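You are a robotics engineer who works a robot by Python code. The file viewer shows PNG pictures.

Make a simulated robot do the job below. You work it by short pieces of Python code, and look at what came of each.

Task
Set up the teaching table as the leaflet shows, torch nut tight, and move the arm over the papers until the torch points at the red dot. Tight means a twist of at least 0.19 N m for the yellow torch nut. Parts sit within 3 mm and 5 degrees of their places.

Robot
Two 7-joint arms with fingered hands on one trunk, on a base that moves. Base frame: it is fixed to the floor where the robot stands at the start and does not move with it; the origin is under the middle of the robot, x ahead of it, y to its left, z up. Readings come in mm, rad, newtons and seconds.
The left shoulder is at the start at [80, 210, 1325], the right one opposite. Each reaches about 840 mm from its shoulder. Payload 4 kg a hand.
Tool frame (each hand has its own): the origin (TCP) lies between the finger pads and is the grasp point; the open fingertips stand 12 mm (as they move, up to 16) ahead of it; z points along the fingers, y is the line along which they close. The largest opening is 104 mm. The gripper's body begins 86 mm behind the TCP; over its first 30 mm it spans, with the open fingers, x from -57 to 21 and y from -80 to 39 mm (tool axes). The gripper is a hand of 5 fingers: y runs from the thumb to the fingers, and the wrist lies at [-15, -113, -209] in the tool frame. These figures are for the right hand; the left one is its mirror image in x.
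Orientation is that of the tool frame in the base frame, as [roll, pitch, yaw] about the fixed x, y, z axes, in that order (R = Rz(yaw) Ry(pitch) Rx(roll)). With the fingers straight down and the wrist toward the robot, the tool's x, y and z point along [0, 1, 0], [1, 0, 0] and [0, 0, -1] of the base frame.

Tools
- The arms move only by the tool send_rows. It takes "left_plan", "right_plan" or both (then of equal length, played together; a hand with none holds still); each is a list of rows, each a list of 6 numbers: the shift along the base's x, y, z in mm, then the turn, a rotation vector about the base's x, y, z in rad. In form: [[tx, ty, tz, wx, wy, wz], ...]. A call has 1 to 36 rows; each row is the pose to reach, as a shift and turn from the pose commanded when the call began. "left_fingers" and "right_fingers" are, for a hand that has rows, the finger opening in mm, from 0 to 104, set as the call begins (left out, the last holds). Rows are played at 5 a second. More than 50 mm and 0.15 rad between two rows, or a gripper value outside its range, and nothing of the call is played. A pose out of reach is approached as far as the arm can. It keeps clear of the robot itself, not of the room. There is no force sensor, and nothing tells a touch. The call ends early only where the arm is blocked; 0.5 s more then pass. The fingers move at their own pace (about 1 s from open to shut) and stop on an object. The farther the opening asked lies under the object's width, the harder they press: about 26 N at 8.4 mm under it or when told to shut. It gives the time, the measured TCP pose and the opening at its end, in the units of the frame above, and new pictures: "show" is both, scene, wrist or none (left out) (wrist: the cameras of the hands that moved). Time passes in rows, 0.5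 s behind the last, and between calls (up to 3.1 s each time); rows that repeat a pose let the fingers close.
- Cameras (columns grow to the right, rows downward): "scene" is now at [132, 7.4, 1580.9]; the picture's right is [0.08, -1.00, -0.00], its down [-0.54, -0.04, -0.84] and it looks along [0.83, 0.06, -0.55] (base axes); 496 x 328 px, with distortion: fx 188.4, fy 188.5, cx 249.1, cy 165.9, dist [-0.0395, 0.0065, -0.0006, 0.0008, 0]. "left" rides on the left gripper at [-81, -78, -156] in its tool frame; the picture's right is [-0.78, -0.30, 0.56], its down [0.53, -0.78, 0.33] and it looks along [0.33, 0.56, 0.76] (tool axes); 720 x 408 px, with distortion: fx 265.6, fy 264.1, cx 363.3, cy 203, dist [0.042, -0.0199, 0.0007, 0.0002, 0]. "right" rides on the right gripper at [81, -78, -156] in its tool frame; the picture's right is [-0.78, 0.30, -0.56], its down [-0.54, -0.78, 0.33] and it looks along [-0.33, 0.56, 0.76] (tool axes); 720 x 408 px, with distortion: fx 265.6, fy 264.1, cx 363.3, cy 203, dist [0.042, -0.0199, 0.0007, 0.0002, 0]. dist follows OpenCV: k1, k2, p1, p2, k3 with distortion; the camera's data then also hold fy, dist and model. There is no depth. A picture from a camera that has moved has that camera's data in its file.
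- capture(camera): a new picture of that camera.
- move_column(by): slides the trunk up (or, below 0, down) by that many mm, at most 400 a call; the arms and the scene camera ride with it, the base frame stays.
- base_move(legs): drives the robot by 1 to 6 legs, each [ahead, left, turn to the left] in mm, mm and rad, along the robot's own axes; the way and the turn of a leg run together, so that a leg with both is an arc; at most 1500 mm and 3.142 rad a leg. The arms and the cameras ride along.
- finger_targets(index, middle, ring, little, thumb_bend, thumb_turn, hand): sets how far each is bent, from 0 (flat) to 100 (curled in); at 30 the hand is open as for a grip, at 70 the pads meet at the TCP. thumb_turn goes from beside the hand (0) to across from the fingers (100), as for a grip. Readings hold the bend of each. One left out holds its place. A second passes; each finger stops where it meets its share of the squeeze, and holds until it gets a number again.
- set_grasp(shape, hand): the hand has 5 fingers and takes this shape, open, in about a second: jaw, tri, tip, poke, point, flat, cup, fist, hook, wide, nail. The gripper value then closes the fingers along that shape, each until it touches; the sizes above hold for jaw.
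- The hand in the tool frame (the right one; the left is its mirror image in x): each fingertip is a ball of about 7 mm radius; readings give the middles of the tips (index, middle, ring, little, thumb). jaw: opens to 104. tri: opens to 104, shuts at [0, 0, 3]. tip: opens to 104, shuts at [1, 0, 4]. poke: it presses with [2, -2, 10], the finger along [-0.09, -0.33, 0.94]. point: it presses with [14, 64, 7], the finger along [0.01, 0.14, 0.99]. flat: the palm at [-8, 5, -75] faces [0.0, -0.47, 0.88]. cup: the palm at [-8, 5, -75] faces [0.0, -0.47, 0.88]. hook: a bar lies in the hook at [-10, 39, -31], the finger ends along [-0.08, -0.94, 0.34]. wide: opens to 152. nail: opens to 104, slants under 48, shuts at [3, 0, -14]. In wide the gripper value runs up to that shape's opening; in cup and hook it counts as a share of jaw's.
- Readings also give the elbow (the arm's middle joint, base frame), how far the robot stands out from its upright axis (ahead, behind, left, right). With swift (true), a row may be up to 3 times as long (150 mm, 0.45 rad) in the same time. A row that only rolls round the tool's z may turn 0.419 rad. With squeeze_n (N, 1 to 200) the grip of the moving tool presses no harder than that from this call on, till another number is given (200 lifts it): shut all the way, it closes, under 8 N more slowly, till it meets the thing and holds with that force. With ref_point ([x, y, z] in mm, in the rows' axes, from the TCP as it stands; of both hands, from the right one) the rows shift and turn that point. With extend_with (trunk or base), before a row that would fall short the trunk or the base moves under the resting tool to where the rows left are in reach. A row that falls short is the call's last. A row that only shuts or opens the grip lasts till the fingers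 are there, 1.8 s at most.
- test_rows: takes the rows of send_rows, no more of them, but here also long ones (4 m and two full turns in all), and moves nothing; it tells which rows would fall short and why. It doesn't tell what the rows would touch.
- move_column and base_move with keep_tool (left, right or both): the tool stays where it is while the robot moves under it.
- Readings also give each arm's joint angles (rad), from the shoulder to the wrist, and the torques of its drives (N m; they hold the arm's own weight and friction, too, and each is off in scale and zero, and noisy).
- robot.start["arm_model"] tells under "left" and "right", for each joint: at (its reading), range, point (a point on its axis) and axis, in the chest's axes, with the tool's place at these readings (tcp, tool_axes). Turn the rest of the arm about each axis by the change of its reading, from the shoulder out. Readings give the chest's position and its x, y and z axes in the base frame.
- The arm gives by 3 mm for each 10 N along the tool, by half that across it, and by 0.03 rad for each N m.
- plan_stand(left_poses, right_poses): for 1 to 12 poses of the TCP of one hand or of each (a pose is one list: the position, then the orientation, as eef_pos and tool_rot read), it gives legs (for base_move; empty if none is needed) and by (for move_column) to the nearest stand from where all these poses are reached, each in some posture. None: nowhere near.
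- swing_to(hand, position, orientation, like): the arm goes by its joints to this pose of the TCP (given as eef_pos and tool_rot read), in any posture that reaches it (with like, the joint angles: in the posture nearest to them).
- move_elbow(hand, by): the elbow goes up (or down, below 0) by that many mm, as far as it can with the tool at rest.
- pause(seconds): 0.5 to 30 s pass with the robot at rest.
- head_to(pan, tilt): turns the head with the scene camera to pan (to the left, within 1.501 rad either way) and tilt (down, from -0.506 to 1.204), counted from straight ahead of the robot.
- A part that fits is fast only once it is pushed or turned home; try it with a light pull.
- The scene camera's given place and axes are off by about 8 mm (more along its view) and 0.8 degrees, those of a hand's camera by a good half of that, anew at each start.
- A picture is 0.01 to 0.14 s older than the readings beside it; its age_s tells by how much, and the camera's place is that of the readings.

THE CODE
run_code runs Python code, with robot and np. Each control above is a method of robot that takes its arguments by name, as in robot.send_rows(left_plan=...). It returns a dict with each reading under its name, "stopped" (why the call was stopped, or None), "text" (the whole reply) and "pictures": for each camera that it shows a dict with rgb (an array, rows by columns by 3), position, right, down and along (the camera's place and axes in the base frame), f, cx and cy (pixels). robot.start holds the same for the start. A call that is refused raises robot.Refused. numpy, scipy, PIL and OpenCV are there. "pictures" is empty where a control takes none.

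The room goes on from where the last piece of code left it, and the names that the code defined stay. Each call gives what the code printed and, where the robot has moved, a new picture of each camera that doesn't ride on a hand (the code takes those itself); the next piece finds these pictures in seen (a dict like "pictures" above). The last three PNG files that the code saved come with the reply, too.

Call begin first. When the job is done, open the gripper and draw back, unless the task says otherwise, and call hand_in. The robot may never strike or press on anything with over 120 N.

Request:
begin()

```text
The code runs in /workdir/runs/start0.
time: 0.0
left_eef_pos: [550.0, 250.0, 1308.9]
left_tool_rot: [-3.141, -0.001, 1.571]
left_grip_width: 103.7
left_shape: jaw
left_bend: [30.0, 30.0, 30.0, 30.0, 30.0, 97.0]
left_fingertips: [[-6.2, 57.7, 2.5], [10.4, 58.8, 3.0], [28.4, 59.9, 0.1], [42.8, 56.5, -18.8], [-0.3, -58.7, 1.2]]
left_joint angles: [0.667, 1.485, -0.665, 1.527, 0.939, -1.916, 0.457]
left_joint torques: [0.05, 13.51, 2.97, 1.09, -0.38, 0.91, 0.05]
left_elbow: [305.0, 406.9, 1285.8]
right_eef_pos: [443.1, -219.1, 1326.8]
right_tool_rot: [-3.141, -0.002, 1.569]
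right_grip_width: 103.6
right_shape: jaw
right_bend: [30.0, 30.0, 30.0, 30.0, 30.0, 97.0]
right_fingertips: [[6.3, 57.8, 2.4], [-11.3, 58.6, 4.4], [-28.2, 58.7, 0.0], [-42.9, 57.5, -19.2], [0.4, -59.0, 1.3]]
right_joint angles: [0.845, 1.63, -0.693, 1.869, 1.306, -2.014, 0.817]
right_joint torques: [0.59, 11.0, 3.69, -1.57, -0.73, 0.7, -0.03]
right_elbow: [270.6, -441.3, 1327.7]
trunk travel left (down, up): [-700.0, 140.0]
robot x, y, heading: [-1.5, -0.1, -0.003]
stands out: [625.0, 270.0, 479.0, 520.0]
chest position: [2.7, -0.3, 1325.2]
chest axes: [[1.0, 0.0, -0.0028], [0.0, 1.0, 0.0], [0.0028, 0.0, 1.0]]
head pan, tilt: [0.077, 0.576]
at 0 s; pictures: scene
```

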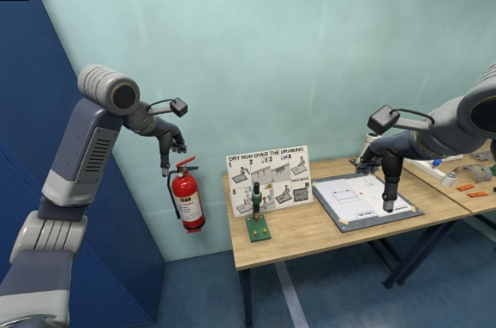

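```python
from PIL import Image
import cv2, os, json
print(robot.start.keys())
print(robot.start['arm_model'])
print([m for m in dir(robot) if not m.startswith('_')])
def save(p,name,scale=1,crop=None):
    im=Image.fromarray(p['rgb'] if isinstance(p,dict) else p)
    if crop: im=im.crop(crop)
    if scale!=1: im=im.resize((int(im.width*scale),int(im.height*scale)),Image.LANCZOS)
    im.save(name)
r=robot.capture(camera='scene'); ps=r['pictures']['scene']; print({k:v for k,v in ps.items() if k!='rgb'})
save(ps,'s.png',4,(200,100,496,300))
r=robot.capture(camera='left'); pl=r['pictures']['left'];save(pl,'l.png',2)
r=robot.capture(camera='right'); pr=r['pictures']['right'];save(pr,'r.png',2)
print(r['text'])
```

```text
dict_keys(['stopped', 'text', 'time', 'left_eef_pos', 'left_tool_rot', 'left_grip_width', 'left_shape', 'left_bend', 'left_fingertips', 'left_joint angles', 'left_joint torques', 'left_elbow', 'right_eef_pos', 'right_tool_rot', 'right_grip_width', 'right_shape', 'right_bend', 'right_fingertips', 'right_joint angles', 'right_joint torques', 'right_elbow', 'trunk travel left (down, up)', 'robot x, y, heading', 'stands out', 'chest position', 'chest axes', 'head pan, tilt', 'pictures', 'arm_model'])
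{'left': {'at': [0.66672, 1.48528, -0.66514, 1.52664, 0.93846, -1.91707, 0.45815], 'range': [[-1.8675, 1.8675], [-1.15192, 2.16421], [-2.56563, 2.56563], [0.03491, 2.56563], [-2.86234, 2.86234], [-2.00713, 2.00713], [-3.00197, 3.00197]], 'point': [[76.1, 210.0, 70.3], [76.3, 210.0, 0.3], [146.8, 265.5, -7.2], [302.6, 403.7, -40.4], [332.1, 351.1, 36.9], [427.3, 266.3, 196.2], [469.7, 266.3, 140.5]], 'axis': [[-0.0028, 0.0, 1.0], [0.6184, -0.7859, 0.0017], [-0.7833, -0.6161, 0.0833], [0.4468, -0.651, -0.6136], [-0.4665, 0.4158, -0.7807], [-0.3518, -0.897, -0.2675], [-0.6051, -0.0002, 0.7962]], 'slides': [False, False, False, False, False, False, False], 'tcp': [541.6, 251.3, -12.6], 'tool_axes': [[-0.0004, 1.0, -0.0001], [1.0, 0.0004, 0.0041], [0.0041, -0.0001, -1.0]]}, 'right': {'at': [0.84544, 1.63084, -0.69359, 1.86925, 1.30516, -2.01463, 0.81699], 'range': [[-1.8675, 1.8675], [-1.15192, 2.16421], [-2.56563, 2.56563], [0.03491, 2.56563], [-2.86234, 2.86234], [-2.00713, 2.00713], [-3.00197, 3.00197]], 'point': [[76.1, -210.0, 70.3], [76.3, -210.0, 0.3], [135.9, -277.2, 5.9], [266.0, -443.2, 3.5], [272.9, -368.5, 66.6], [320.1, -234.2, 212.8], [362.6, -234.3, 157.1]], 'axis': [[0.0028, 0.0, -1.0], [-0.7482, -0.6634, -0.0021], [0.6621, -0.7469, 0.0618], [-0.6026, -0.4814, 0.6365], [0.2313, 0.658, 0.7166], [0.5788, -0.6851, 0.4423], [0.6069, -0.0003, -0.7948]], 'slides': [False, False, False, False, False, False, False], 'tcp': [434.9, -219.3, 4.3], 'tool_axes': [[0.001, 1.0, 0.0004], [1.0, -0.001, 0.0064], [0.0064, 0.0004, -1.0]]}}
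['Refused', 'start']
{'position': array([ 132. ,    7.4, 1580.9]), 'right': array([ 7.590e-02, -9.971e-01, -2.000e-04]), 'down': array([-0.5449, -0.0413, -0.8375]), 'along': array([ 0.835 ,  0.0637, -0.5465]), 'f': 188.4, 'cx': 249.1, 'cy': 165.9, 'fy': 188.5, 'dist': array([-0.0395,  0.0065, -0.0006,  0.0008,  0.    ]), 'model': 'radial', 'age_s': 0.029}
taken
at 0 s; pictures: s.png, l.png, r.png
```

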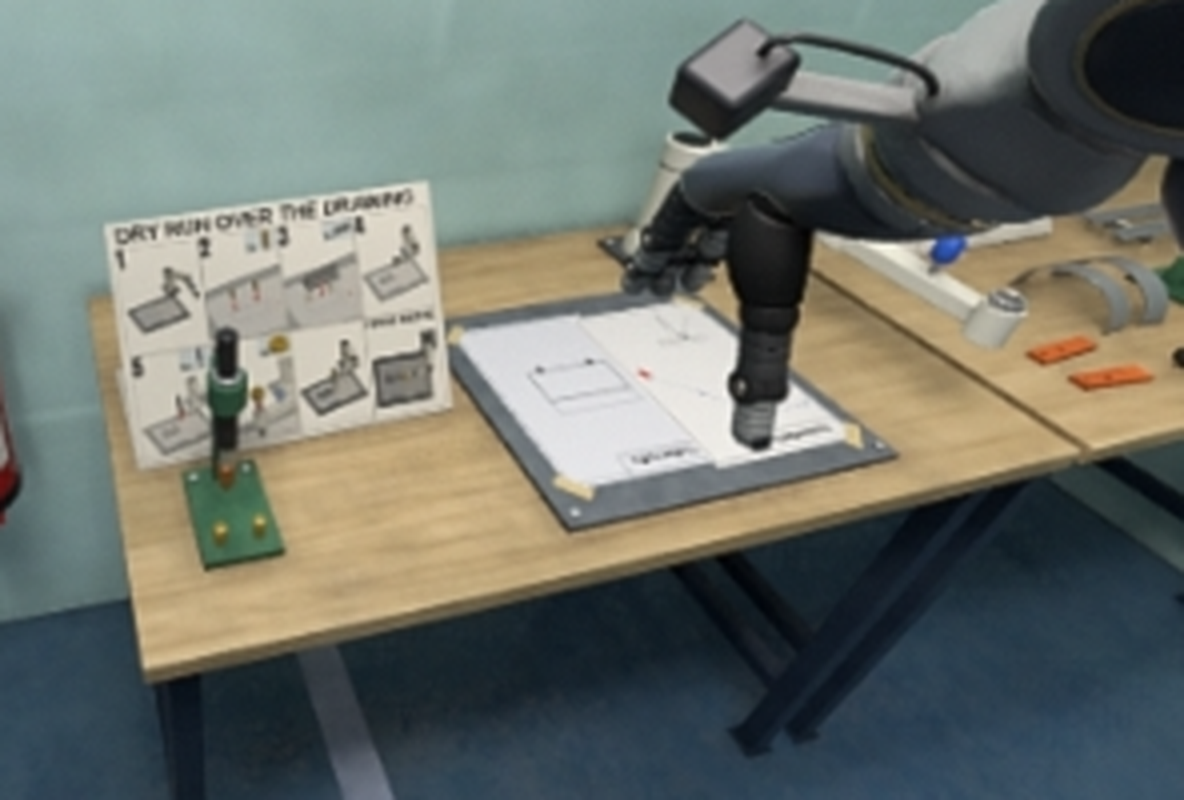

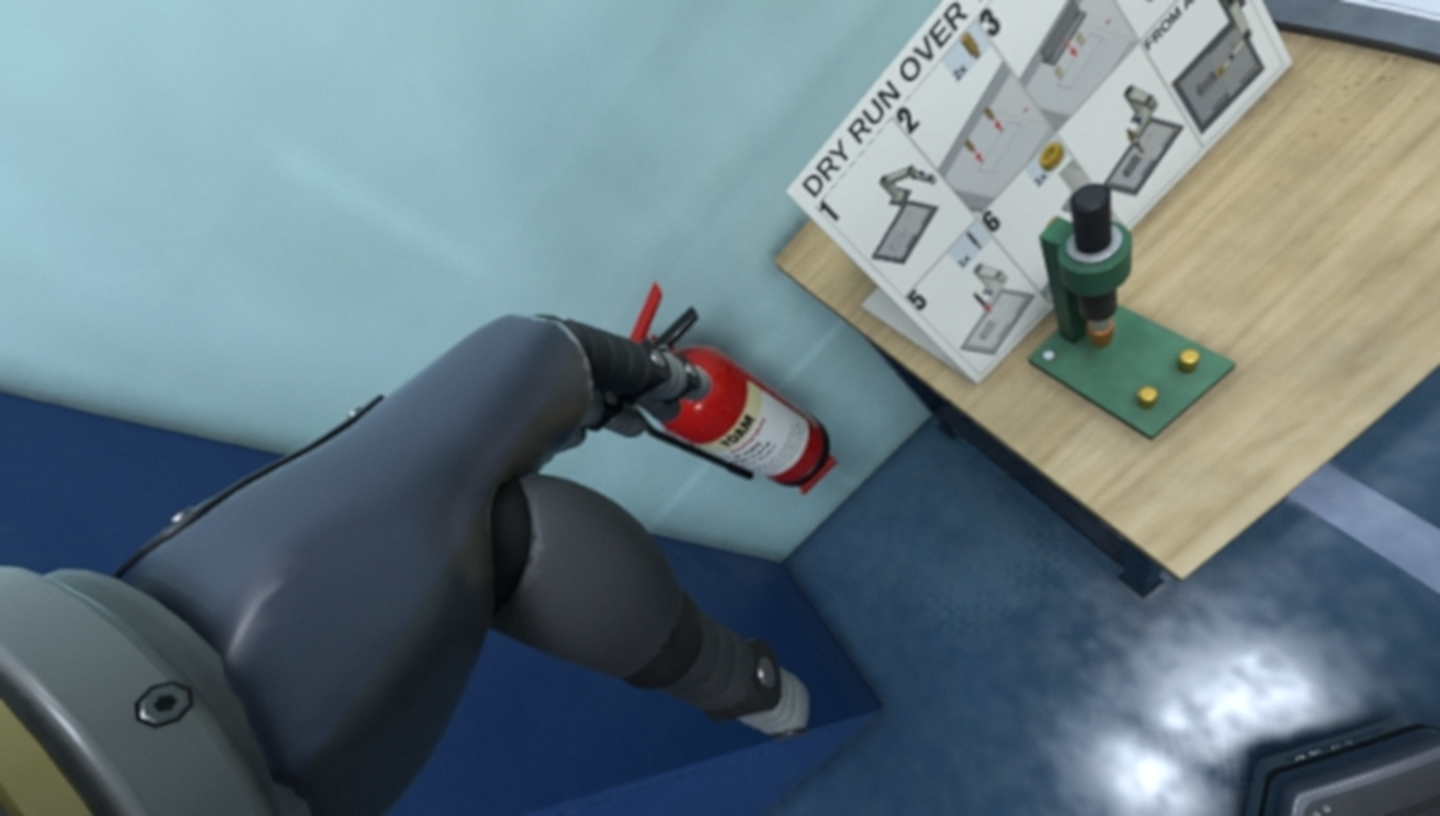

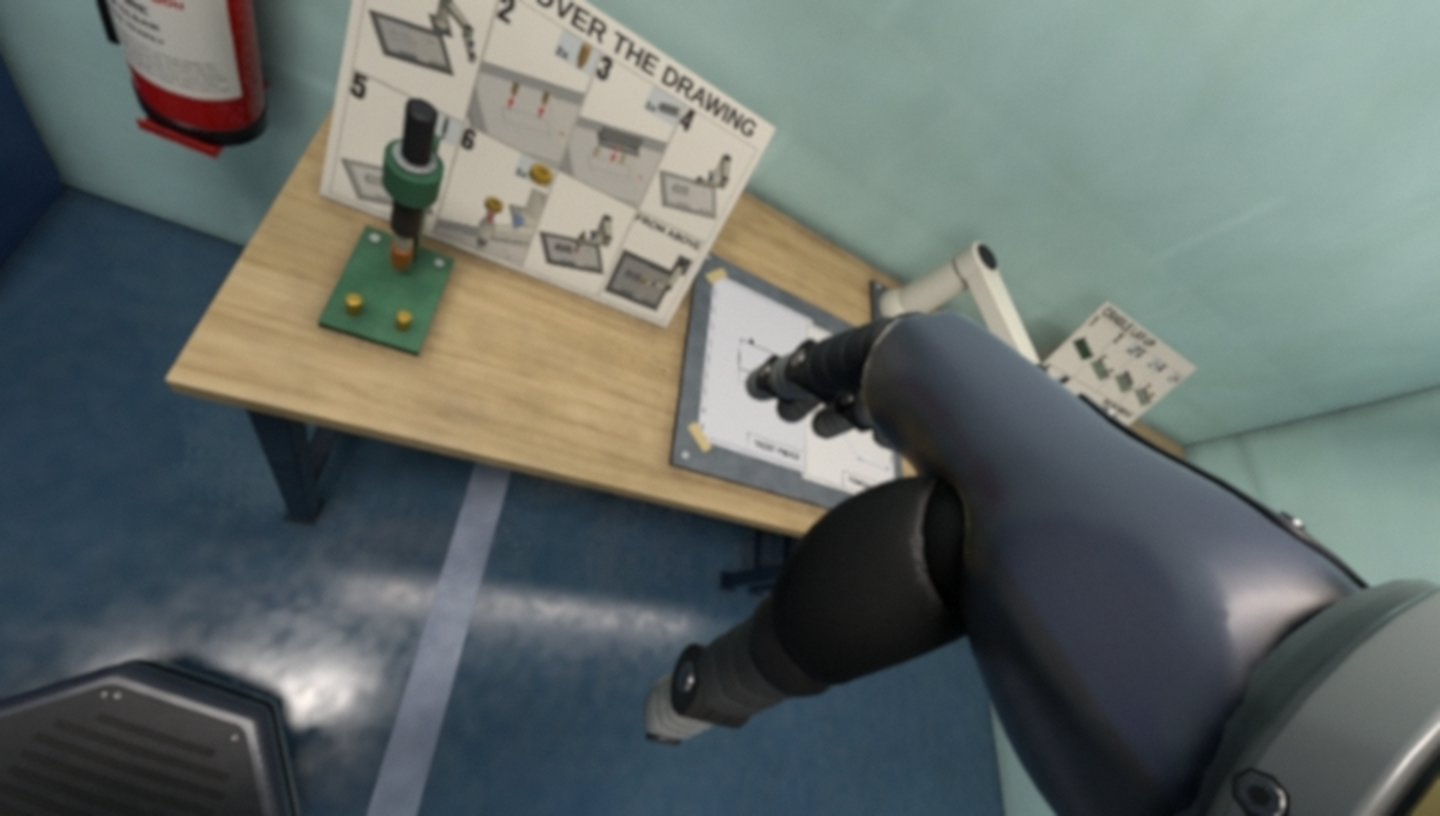

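```python
from scipy.spatial.transform import Rotation as Rot
import time
np.set_printoptions(precision=3,suppress=True,linewidth=150)
def Kof(p): return np.array([[p['f'],0,p['cx']],[0,p.get('fy',p['f']),p['cy']],[0,0,1.]])
def Rof(p): return np.array([p['right'],p['down'],p['along']]).T
def ray(p,uv):
    x=cv2.undistortPointsIter(np.array([[uv]],float),Kof(p),np.array(p['dist'],float),None,None,(cv2.TERM_CRITERIA_COUNT|cv2.TERM_CRITERIA_EPS,100,1e-9))[0,0]
    d=Rof(p)@np.array([x[0],x[1],1.]); return np.array(p['position'],float),d/np.linalg.norm(d)
def onz(p,uv,z):
    o,d=ray(p,uv); return o+d*(z-o[2])/d[2]
def proj(p,X):
    X=np.atleast_2d(np.array(X,float)); Xc=(X-p['position'])@Rof(p)
    k1,k2,p1,p2,k3=p['dist']
    x=Xc[:,0]/Xc[:,2]; y=Xc[:,1]/Xc[:,2]; r2=x*x+y*y
    s=1+k1*r2+k2*r2**2+k3*r2**3
    xd=x*s+2*p1*x*y+p2*(r2+2*x*x); yd=y*s+p1*(r2+2*y*y)+2*p2*x*y
    uv=np.stack([p['f']*xd+p['cx'],p.get('fy',p['f'])*yd+p['cy']],1)
    uv[(Xc[:,2]<=0)|(r2>4.5)]=-1000
    return uv
def tri(obs):
    A=np.zeros((3,3));b=np.zeros(3);rs=[]
    for p,uv in obs:
        o,d=ray(p,uv);M=np.eye(3)-np.outer(d,d);A+=M;b+=M@o;rs.append((o,M))
    X=np.linalg.solve(A,b)
    return X,[round(float(np.linalg.norm(M@(X-o))),2) for o,M in rs]
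def warp(p,O,U,V,w,h,s):
    # pixel (i,j) -> O + U*i/s + V*j/s
    ii,jj=np.meshgrid(np.arange(int(w*s)),np.arange(int(h*s)))
    X=np.array(O,float)+ii.reshape(-1,1)/s*np.array(U,float)+jj.reshape(-1,1)/s*np.array(V,float)
    uv=proj(p,X).astype(np.float32)
    return cv2.remap(p['rgb'],uv[:,0].reshape(ii.shape),uv[:,1].reshape(ii.shape),cv2.INTER_CUBIC)
print(tri([(ps,(200+146/4,100+672/4)),(pl,(1182/2,577/2)),(pr,(167/2,380/2))]))
print(tri([(ps,(200+572/4,100+528/4)),(pr,(672/2,462/2))]))
print('leaflet TL',tri([(ps,(200+106/4,100+225/4)),(pl,(787/2,191/2))]))
print('leaflet TR',tri([(ps,(200+428/4,100+182/4)),(pr,(775/2,128/2))]))
print('leaflet BL',tri([(ps,(200+139/4,100+468/4)),(pl,(977/2,381/2)),(pr,(321/2,191/2))]))
print('leaflet BR',tri([(ps,(200+453/4,100+408/4)),(pl,(1292/2,62/2)),(pr,(667/2,324/2))]))
print('torch top',tri([(ps,(200+227/4,100+333/4)),(pl,(1091/2,195/2)),(pr,(420/2,108/2))]))
r=robot.head_to(pan=-0.9,tilt=0.6); ps2=r['pictures']['scene']; save(ps2,'s.png',3)
print(r['text'])
```

```text
(array([502.975,  93.202, 866.3  ]), [10.33, 10.58, 1.5])
(array([ 647.778, -336.736,  940.259]), [0.77, 0.77])
leaflet TL (array([ 886.641,  178.272, 1128.843]), [8.57, 8.57])
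leaflet TR (array([ 972.564, -213.838, 1158.301]), [4.86, 4.86])
leaflet BL (array([740.477, 129.919, 879.33 ]), [9.09, 9.56, 1.94])
leaflet BR (array([ 865.908, -265.763,  881.346]), [10.87, 12.21, 1.38])
torch top (array([ 703.108,   26.443, 1119.818]), [8.6, 7.08, 2.25])
time: 1.6
left_eef_pos: [549.8, 249.9, 1308.6]
left_tool_rot: [-3.14, -0.001, 1.571]
left_grip_width: 103.7
left_shape: jaw
left_bend: [30.0, 30.0, 30.0, 30.0, 30.0, 97.0]
left_fingertips: [[-6.2, 57.7, 2.5], [10.4, 58.8, 3.0], [28.4, 59.9, 0.1], [42.8, 56.5, -18.8], [-0.3, -58.7, 1.2]]
left_joint angles: [0.667, 1.485, -0.665, 1.527, 0.939, -1.918, 0.459]
left_joint torques: [-0.07, 13.35, 3.32, 1.06, -0.42, 0.9, 0.06]
left_elbow: [305.0, 406.9, 1285.8]
right_eef_pos: [442.9, -219.5, 1326.8]
right_tool_rot: [-3.141, -0.002, 1.569]
right_grip_width: 103.6
right_shape: jaw
right_bend: [30.0, 30.0, 30.0, 30.0, 30.0, 97.0]
right_fingertips: [[6.3, 57.8, 2.4], [-11.3, 58.6, 4.4], [-28.2, 58.7, 0.0], [-42.9, 57.5, -19.2], [0.4, -59.0, 1.3]]
right_joint angles: [0.846, 1.63, -0.693, 1.869, 1.306, -2.016, 0.817]
right_joint torques: [0.63, 10.97, 3.33, -1.37, -0.66, 0.67, 0.03]
right_elbow: [270.6, -441.3, 1327.7]
trunk travel left (down, up): [-700.0, 140.0]
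robot x, y, heading: [-1.5, -0.1, -0.003]
stands out: [625.0, 270.0, 479.0, 520.0]
chest position: [2.7, -0.4, 1325.2]
chest axes: [[1.0, 0.0, -0.0028], [0.0, 1.0, 0.0001], [0.0028, -0.0001, 1.0]]
head pan, tilt: [-0.897, 0.599]
at 2 s; pictures: scene, s.png
```

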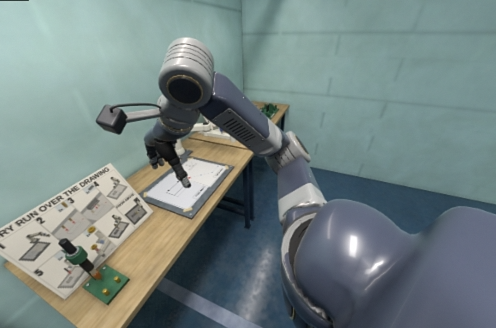

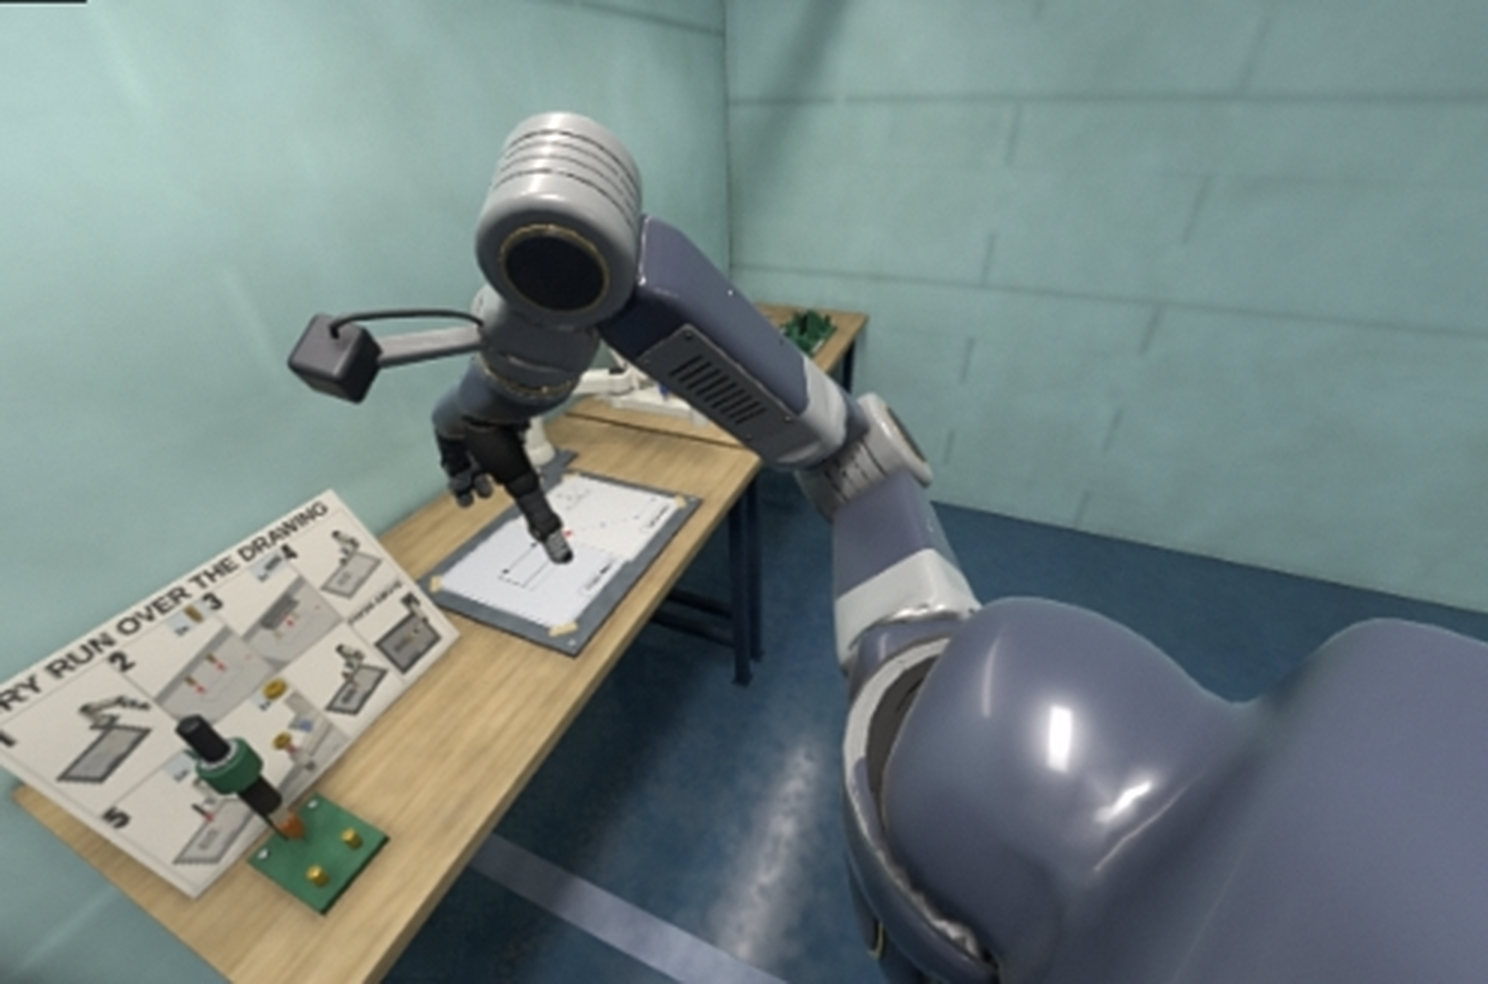

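```python
S={'r':r}
def upd(r):
    S['r']=r
    if r.get('stopped'): print('STOPPED:',r['stopped'])
    return r
def pose(h,r=None):
    r=r or S['r']; return np.array(r[h+'_eef_pos'],float),Rot.from_euler('xyz',r[h+'_tool_rot']).as_matrix()
CMD={h:pose(h,robot.start) for h in('left','right')}
def sync(h=None):
    for k in ([h] if h else ['left','right']): CMD[k]=pose(k)
def mkrows(p0,R0,p1,R1,step=40,astep=0.13,nmin=1):
    w=Rot.from_matrix(R1@R0.T).as_rotvec(); d=np.array(p1,float)-p0
    n=max(nmin,int(np.ceil(max(np.linalg.norm(d)/step,np.linalg.norm(w)/astep))))
    return [list(map(float,np.r_[d*(i+1)/n,w*(i+1)/n])) for i in range(n)]
def goto(h,p=None,R=None,step=40,astep=0.13,fingers=None,hold=0,quiet=False,**kw):
    p0,R0=CMD[h]; p=p0 if p is None else np.array(p,float); R=R0 if R is None else R
    while True:
        p0,R0=CMD[h]
        rows=mkrows(p0,R0,p,R,step,astep); last=len(rows)+hold<=36
        rows=rows+[rows[-1]]*hold if last else rows[:min(36,len(rows)-1)]
        a={h+'_plan':rows}; a.update(kw)
        if fingers is not None: a[h+'_fingers']=fingers
        r=upd(robot.send_rows(**a))
        e=np.array(rows[-1]); CMD[h]=(p0+e[:3],Rot.from_rotvec(e[3:]).as_matrix()@R0)
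        pm,Rm=pose(h); ep=pm-CMD[h][0]; er=Rot.from_matrix(Rm@CMD[h][1].T).as_rotvec()
        if r['stopped'] or 'short' in r['text']:
            print(r['text'][:600]); sync(h); break
        if last: break
    if not quiet: print(h,'at',pm,'err',ep,er,'w',r[h+'_grip_width'],'t',r['time'])
    return r
def test(h,p,R):
    p0,R0=CMD[h]; rows=mkrows(p0,R0,p,R,60,0.2)[:36]
    t=robot.test_rows(**{h+'_plan':rows}); return t['text']
def cap(c): return robot.capture(camera=c)['pictures'][c]
RD=np.array([[0,1,0],[1,0,0],[0,0,-1.]])
def Rz(a): return Rot.from_euler('z',a,degrees=True).as_matrix()
def Ry(a): return Rot.from_euler('y',a,degrees=True).as_matrix()
def Rx(a): return Rot.from_euler('x',a,degrees=True).as_matrix()
def eul(R): return list(map(float,Rot.from_matrix(R).as_euler('xyz')))
CAMT={}
for h,p in(('left',pl),('right',pr)):
    P,R=pose(h,robot.start); CAMT[h]=(R.T@(p['position']-P),R.T@Rof(p)); print(CAMT[h])
def fakecam(h,P,R):
    p=dict(pl if h=='left' else pr); t,Rc=CAMT[h]; p['position']=np.array(P)+R@t; Rc=R@Rc
    p['right'],p['down'],p['along']=Rc.T; return p
LF=np.array([[886,178,1140],[980,-214,1150],[866,-262,881],[750,130,880.]])
for P,R in [((740,130,1230),Ry(-15)@RD),((720,130,1220),Rz(-10)@Ry(-20)@RD),((760,60,1230),Ry(-10)@RD)]:
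    c=fakecam('left',P,R); print(c['position'],proj(c,LF).round(),test('left',P,R))
```

```text
(array([ -80.129,  -77.908, -155.034]), array([[-0.777,  0.534,  0.333],
       [-0.297, -0.777,  0.555],
       [ 0.555,  0.332,  0.763]]))
(array([  81.075,  -76.538, -155.993]), array([[-0.775, -0.536, -0.335],
       [ 0.296, -0.776,  0.556],
       [-0.558,  0.332,  0.761]]))
[ 624.621   49.871 1359.587] [[362. 210.]
 [619. -38.]
 [738. 146.]
 [507. 343.]] every row is in reach
left fingertips at the last pose, as now bent (base frame): [[794.0, 125.0, 1243.0], [796.0, 142.0, 1242.0], [795.0, 159.0, 1246.0], [788.0, 174.0, 1264.0], [681.0, 131.0, 1214.0]]
[ 581.769   73.009 1339.038] [[347. 221.]
 [540.   3.]
 [674. 142.]
 [505. 351.]] every row is in reach
left fingertips at the last pose, as now bent (base frame): [[771.0, 116.0, 1238.0], [775.0, 132.0, 1237.0], [778.0, 149.0, 1241.0], [771.0, 165.0, 1258.0], [664.0, 141.0, 1199.0]]
[ 656.354  -20.129 1369.15 ] [[319. 238.]
 [562.  -6.]
 [675. 167.]
 [461. 352.]] every row is in reach
left fingertips at the last pose, as now bent (base frame): [[815.0, 55.0, 1238.0], [816.0, 72.0, 1237.0], [817.0, 89.0, 1241.0], [810.0, 104.0, 1259.0], [700.0, 61.0, 1219.0]]
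at 2 s; pictures: scene
```

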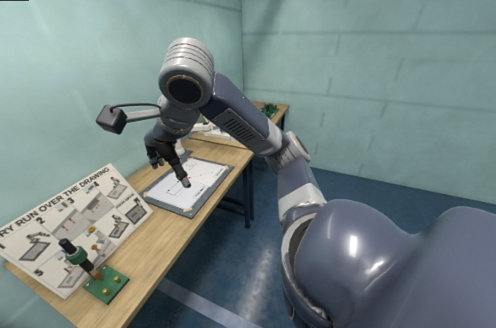

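```python
goto('left',(750,90,1230),Rz(-10)@Ry(-12)@RD)
l1=cap('left'); save(l1,'l.png',2)
r=upd(robot.head_to(pan=0,tilt=0.6))
```

```text
left at [ 749.3   90.6 1230.6] err [-0.7  0.6  0.6] [ 0.002  0.007 -0.001] w 103.8 t 3.6
at 5 s; pictures: scene, l.png
```

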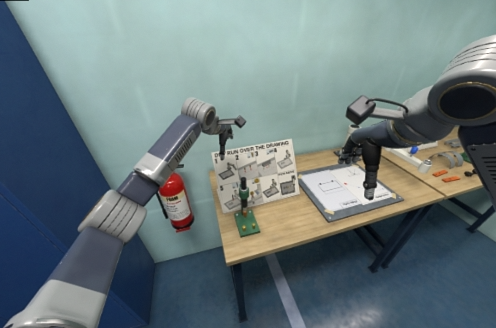

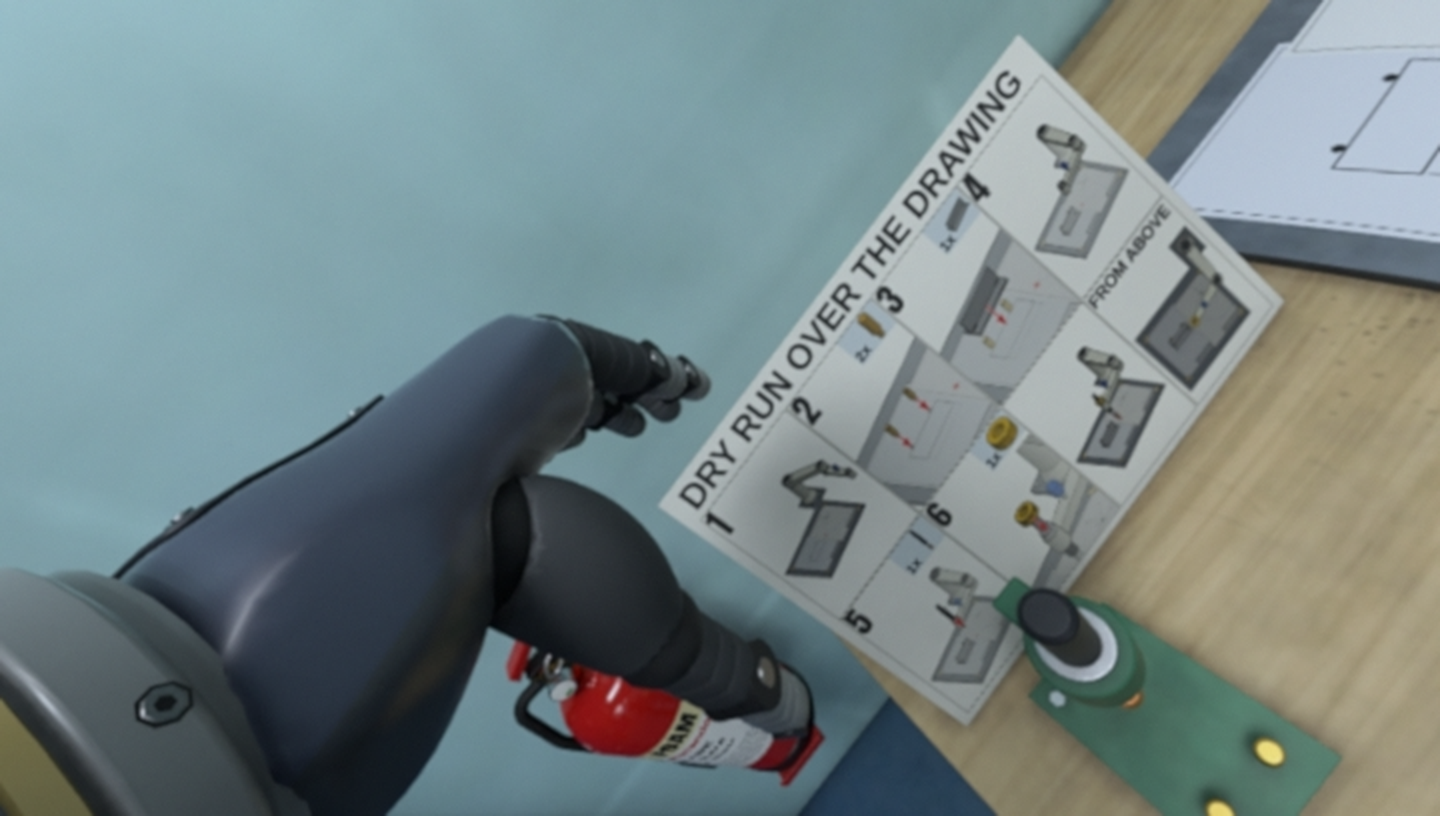

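```python
TL=tri([(pl,(787/2,191/2)),(l1,(659/2,506/2))]);BL=tri([(pl,(977/2,381/2)),(l1,(968/2,725/2))]);BR=tri([(pl,(1292/2,62/2)),(l1,(1284/2,301/2))])
TR=tri([(pr,(775/2,128/2)),(l1,(1019/2,35/2))])
print(TL,BL,BR,TR)
print('torch top',tri([(pl,(1091/2,195/2)),(l1,(1045/2,614/2))]))
print('pin',tri([(pl,(1188/2,357/2)),(l1,(1269/2,751/2))]))
def rect(p,c,W=1600,H=1130,und=True):
    K=Kof(p); 
    x=cv2.undistortPoints(np.array(c,float).reshape(-1,1,2),K,np.array(p['dist'],float))[:,0]
    Hm=cv2.getPerspectiveTransform(np.float32([[0,0],[W,0],[W,H],[0,H]]),np.float32(x))
    ii,jj=np.meshgrid(np.arange(W),np.arange(H)); q=np.stack([ii.ravel(),jj.ravel(),np.ones(W*H)],1)@Hm.T
    q=q/q[:,2:]; uv=proj(p,q@Rof(p).T*100+p['position']).astype(np.float32)
    return cv2.remap(p['rgb'],uv[:,0].reshape(H,W),uv[:,1].reshape(H,W),cv2.INTER_LANCZOS4)
save(rect(l1,np.array([(659,506),(1019,35),(1284,301),(968,725)])/2),'leaf.png')
```

```text
(array([ 876.266,  184.189, 1130.651]), [0.89, 0.89]) (array([736.303, 138.457, 877.475]), [0.89, 0.89]) (array([ 861.042, -257.807,  872.661]), [1.77, 1.77]) (array([1020.843, -221.424, 1122.909]), [3.39, 3.39])
torch top (array([ 699.544,   34.106, 1119.53 ]), [1.95, 1.95])
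pin (array([647.37 ,  -4.844, 900.799]), [1.66, 1.66])
at 5 s; pictures: leaf.png
```

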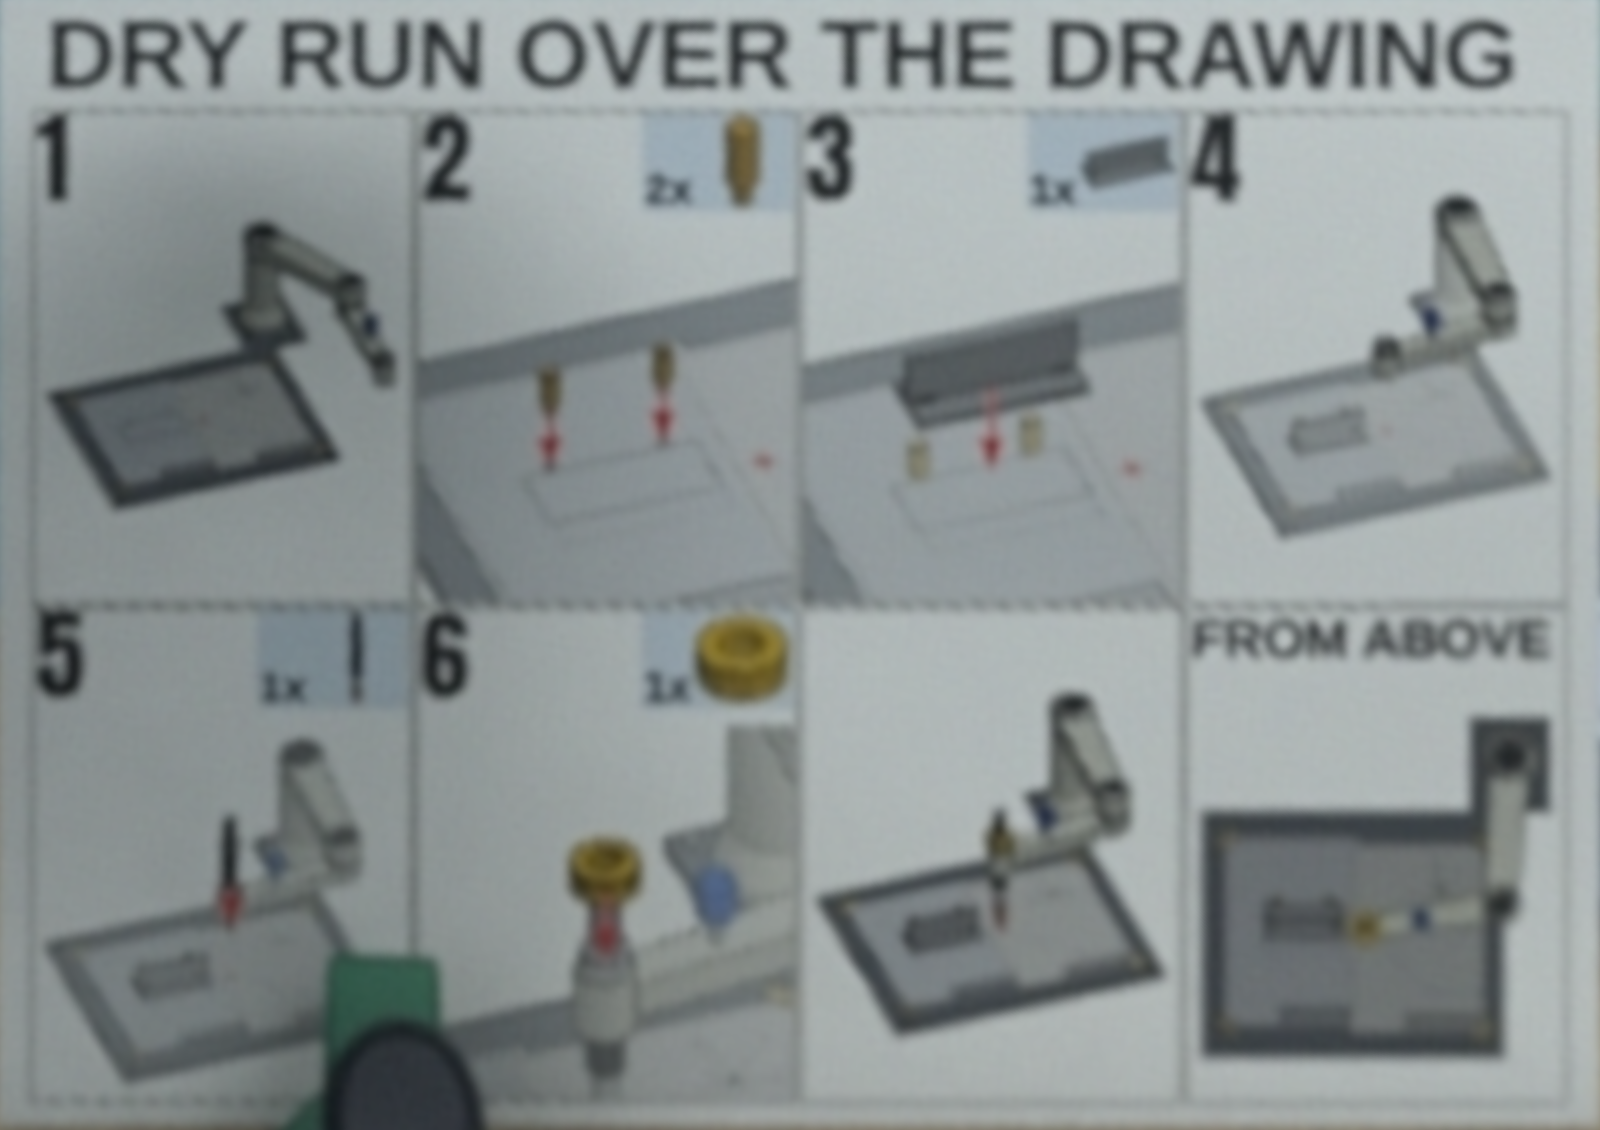

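```python
goto('left',(520,270,1310),RD)
goto('right',(470,-270,1310),RD)
r=upd(robot.base_move(legs=[[0,0,0.305],[0,-750,0]])); sync()
print(r['robot x, y, heading'],r['left_eef_pos'],r['right_eef_pos'])
s3=r['pictures']['scene']; save(s3,'s.png',3)
l2=cap('left'); save(l2,'l.png',2); r2=cap('right'); save(r2,'r.png',2)
```

```text
left at [ 514.   271.1 1312.7] err [-6.   1.1  2.7] [-0.002 -0.    -0.002] w 103.8 t 7.8
right at [ 466.9 -271.7 1306.7] err [-3.1 -1.7 -3.3] [ 0.004  0.003 -0.001] w 103.6 t 8.6
[222.6, -726.4, 0.291] [638.4, -314.9, 1312.3] [752.1, -848.2, 1308.1]
at 14 s; pictures: scene, s.png, l.png, r.png
```

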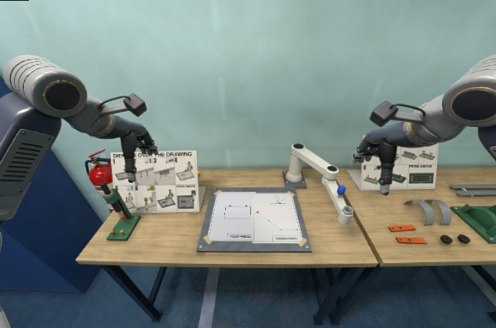

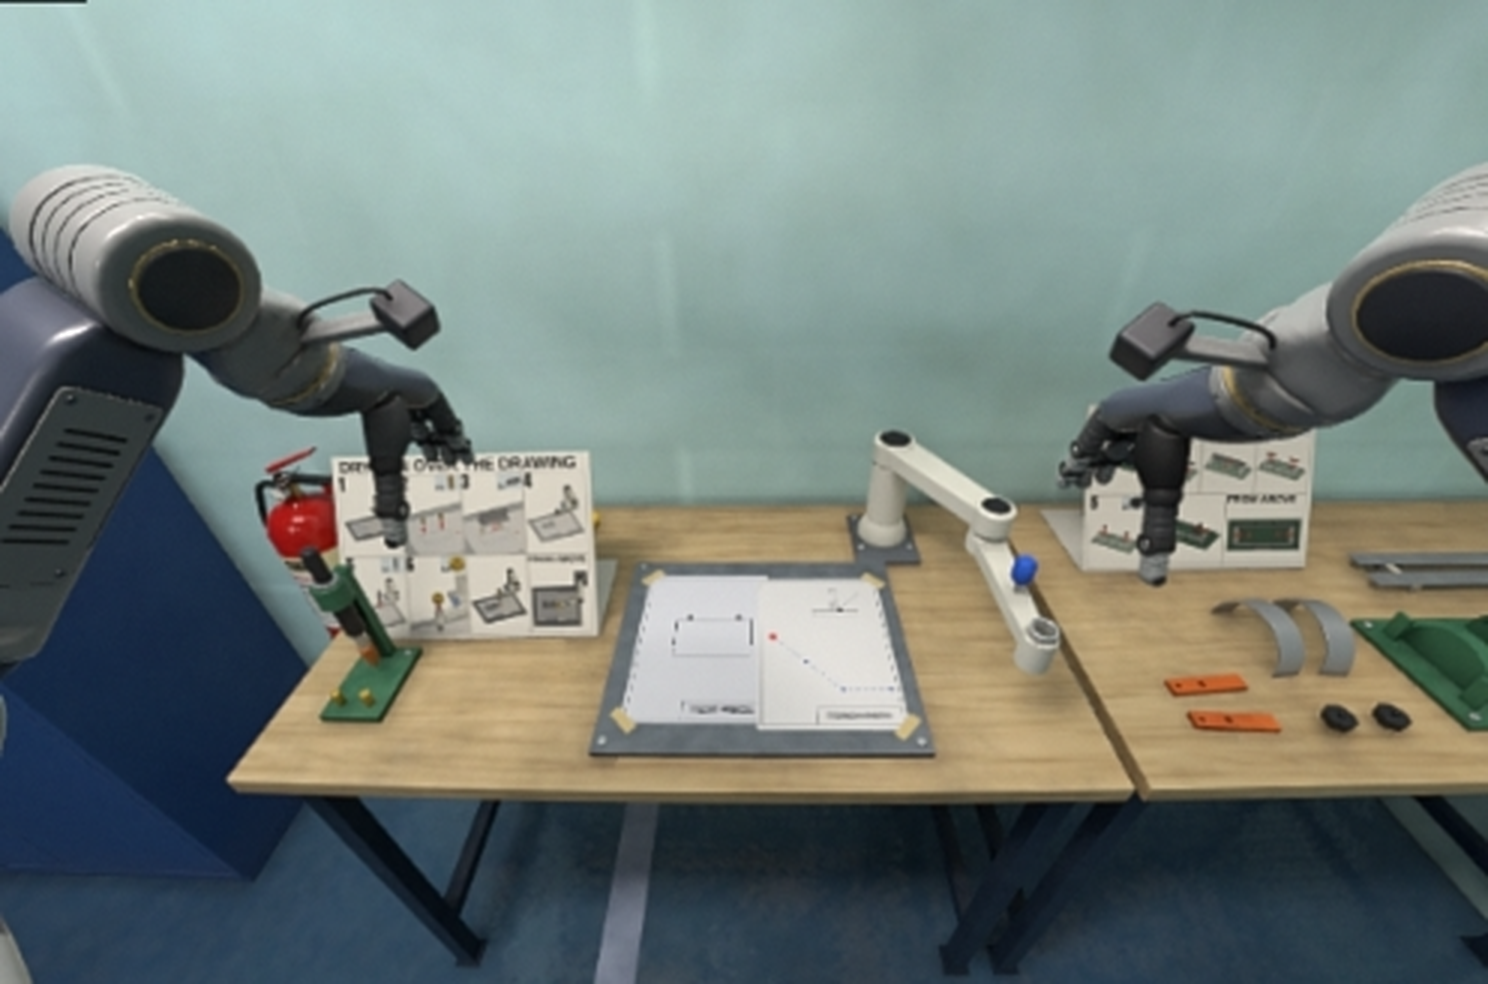

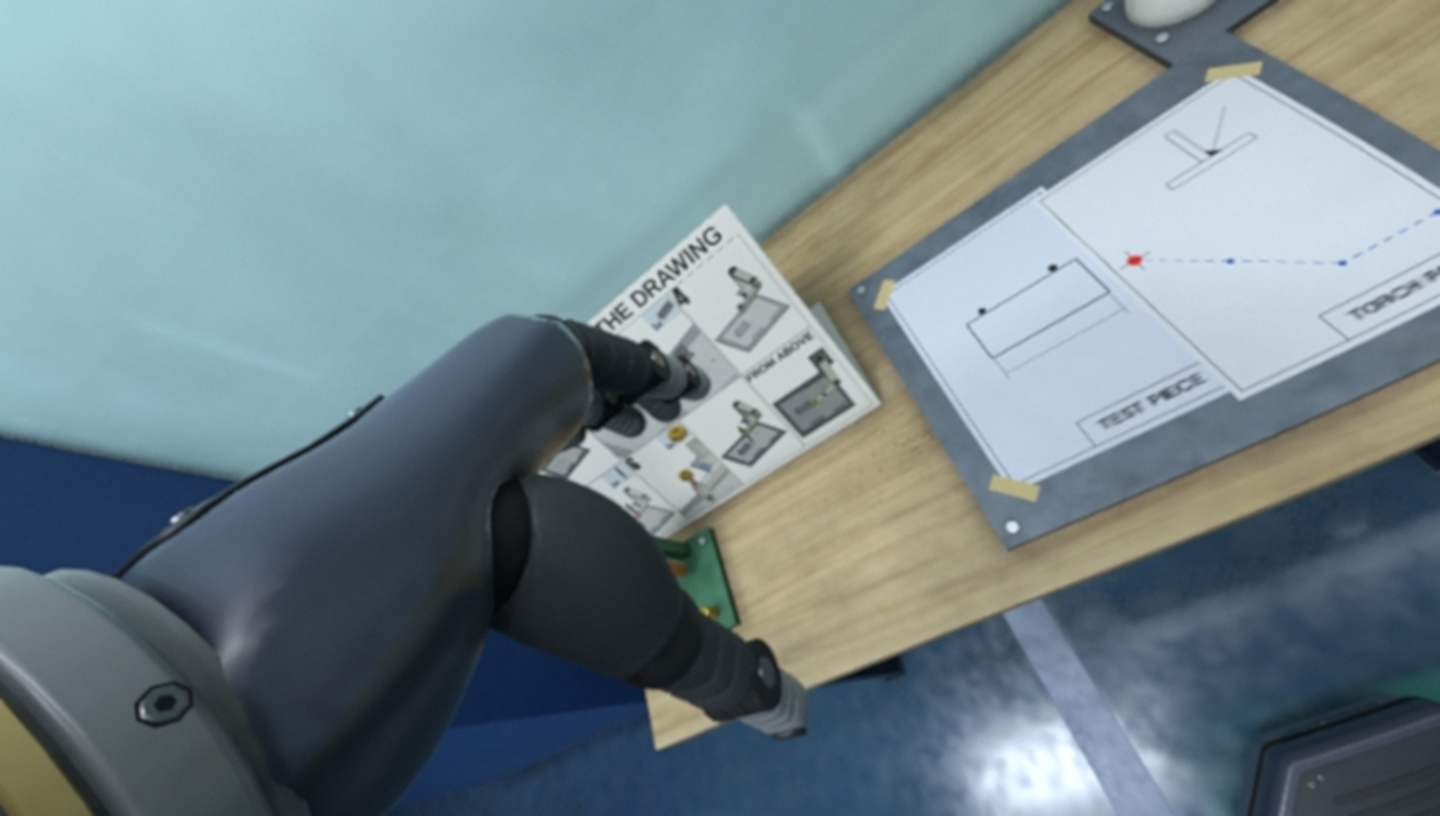

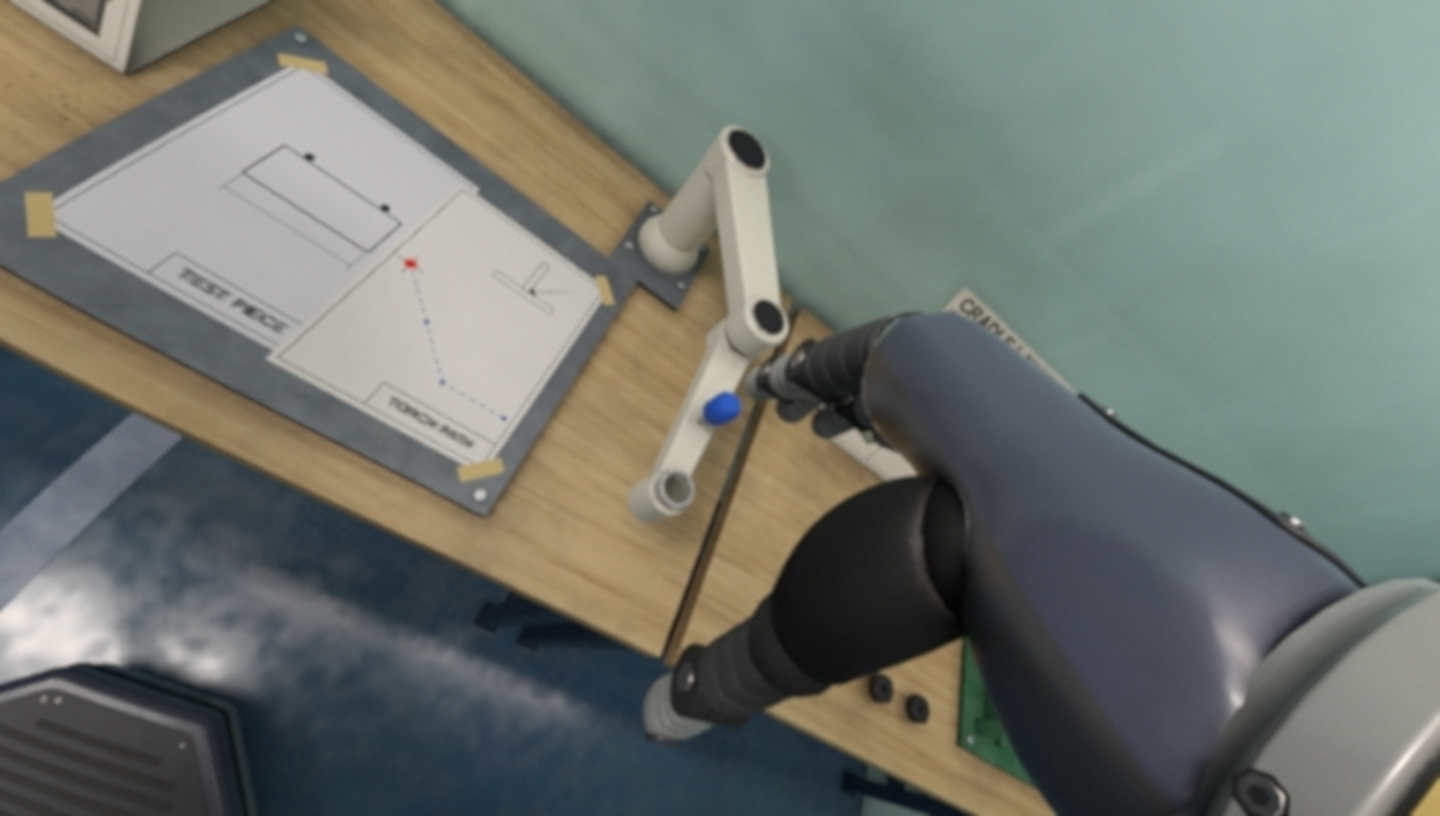

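```python
TH=np.degrees(0.291); RT=Rz(TH)
def T(X): return RT.T@np.array(X,float)
def B(X): return RT@np.array(X,float)
def t3(name,obs):
    X,e=tri(obs); print(name,T(X).round(1),e); return T(X)
h=lambda u,v:(u/2-.25,v/2-.25); th=lambda u,v:(u/3-.33,v/3-.33)
t3('red',[(l2,h(1134,260)),(r2,h(411,263))])
t3('hole L',[(l2,h(982,311)),(r2,h(309,157))])
t3('hole R',[(l2,h(1052,268)),(r2,h(385,208))])
t3('blue1',[(l2,h(1230,261)),(r2,h(427,322))])
t3('blue2',[(l2,h(1342,263)),(r2,h(442,382))])
t3('screw BL',[(l2,h(860,290)),(r2,h(300,38))])
t3('leaf BR',[(l2,h(880,404)),(r2,h(127,73))])
t3('post top',[(s3,th(895,438)),(r2,h(747,149))])
t3('elbow top',[(s3,th(995,506)),(r2,h(768,316))])
t3('knob',[(s3,th(1024,569)),(r2,h(723,408))])
t3('holder',[(s3,th(1044,629)),(r2,h(677,487))])
for n,uv in dict(FL=(228,779),FR=(1137,787),BLw=(610,505),BRw=(1040,505),nut=(596,520),flap=(616,562)).items(): print(n,T(onz(s3,th(*uv),872)))
print(T(TL[0]),T(BL[0]),T(BR[0]))
print(r['text'])
```

```text
red [ 749.  -788.8  864.6] [2.29, 2.29]
hole L [ 793.4 -651.   862.5] [1.77, 1.77]
hole R [ 792.5 -732.3  863. ] [1.79, 1.79]
blue1 [ 697.2 -839.4  864.1] [2.41, 2.41]
blue2 [ 644.7 -888.6  866.1] [2.53, 2.53]
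screw BL [ 921.5 -551.6  863.7] [0.93, 0.93]
leaf BR [ 766.5 -495.5  847.1] [2.43, 2.43]
post top [  989.2 -1008.6  1107.5] [7.5, 7.5]
elbow top [  761.9 -1095.9  1130.6] [5.17, 5.17]
knob [  648.4 -1092.4  1119.9] [3.15, 3.15]
holder [  574.1 -1091.   1097.2] [1.81, 1.81]
FL [511.594 -79.529 872.   ]
FR [  511.889 -1253.593   872.   ]
BLw [1134.358 -455.906  872.   ]
BRw [ 1138.825 -1390.141   872.   ]
nut [1079.943 -437.75   872.   ]
flap [ 947.563 -505.69   872.   ]
[ 892.271  -74.965 1130.651] [745.072 -78.617 877.475] [ 750.874 -494.01   872.661]
time: 14.1
left_eef_pos: [638.4, -314.9, 1312.3]
left_tool_rot: [3.139, 0.004, 1.863]
left_grip_width: 103.8
left_shape: jaw
left_bend: [30.0, 30.0, 30.0, 30.0, 30.0, 97.0]
left_fingertips: [[-6.2, 57.7, 2.5], [10.4, 58.8, 3.0], [28.4, 59.9, 0.1], [42.8, 56.5, -18.8], [-0.3, -58.7, 1.2]]
left_joint angles: [0.902, 1.613, -0.81, 1.618, 1.227, -1.805, 0.55]
left_joint torques: [-0.27, 12.4, 3.75, -0.2, -0.45, 0.88, 0.07]
left_elbow: [333.7, -220.2, 1318.6]
right_eef_pos: [752.1, -848.2, 1308.1]
right_tool_rot: [-3.14, 0.0, 1.867]
right_grip_width: 103.6
right_shape: jaw
right_bend: [30.0, 30.0, 30.0, 30.0, 30.0, 97.0]
right_fingertips: [[6.3, 57.8, 2.4], [-11.3, 58.6, 4.4], [-28.2, 58.7, 0.0], [-42.9, 57.5, -19.2], [0.4, -59.0, 1.3]]
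right_joint angles: [1.059, 1.656, -0.834, 1.792, 1.379, -1.778, 0.651]
right_joint torques: [1.15, 10.84, 4.16, -1.61, -0.64, 0.74, -0.01]
right_elbow: [569.4, -1123.6, 1332.2]
trunk travel left (down, up): [-695.0, 145.0]
robot x, y, heading: [222.6, -726.4, 0.291]
stands out: [591.0, 270.0, 531.0, 551.0]
chest position: [229.4, -723.8, 1320.2]
chest axes: [[0.9567, 0.2912, -0.0025], [-0.2912, 0.9567, -0.0009], [0.0022, 0.0016, 1.0]]
head pan, tilt: [0.0, 0.599]
at 14 s; pictures: none, as the robot has not moved
```

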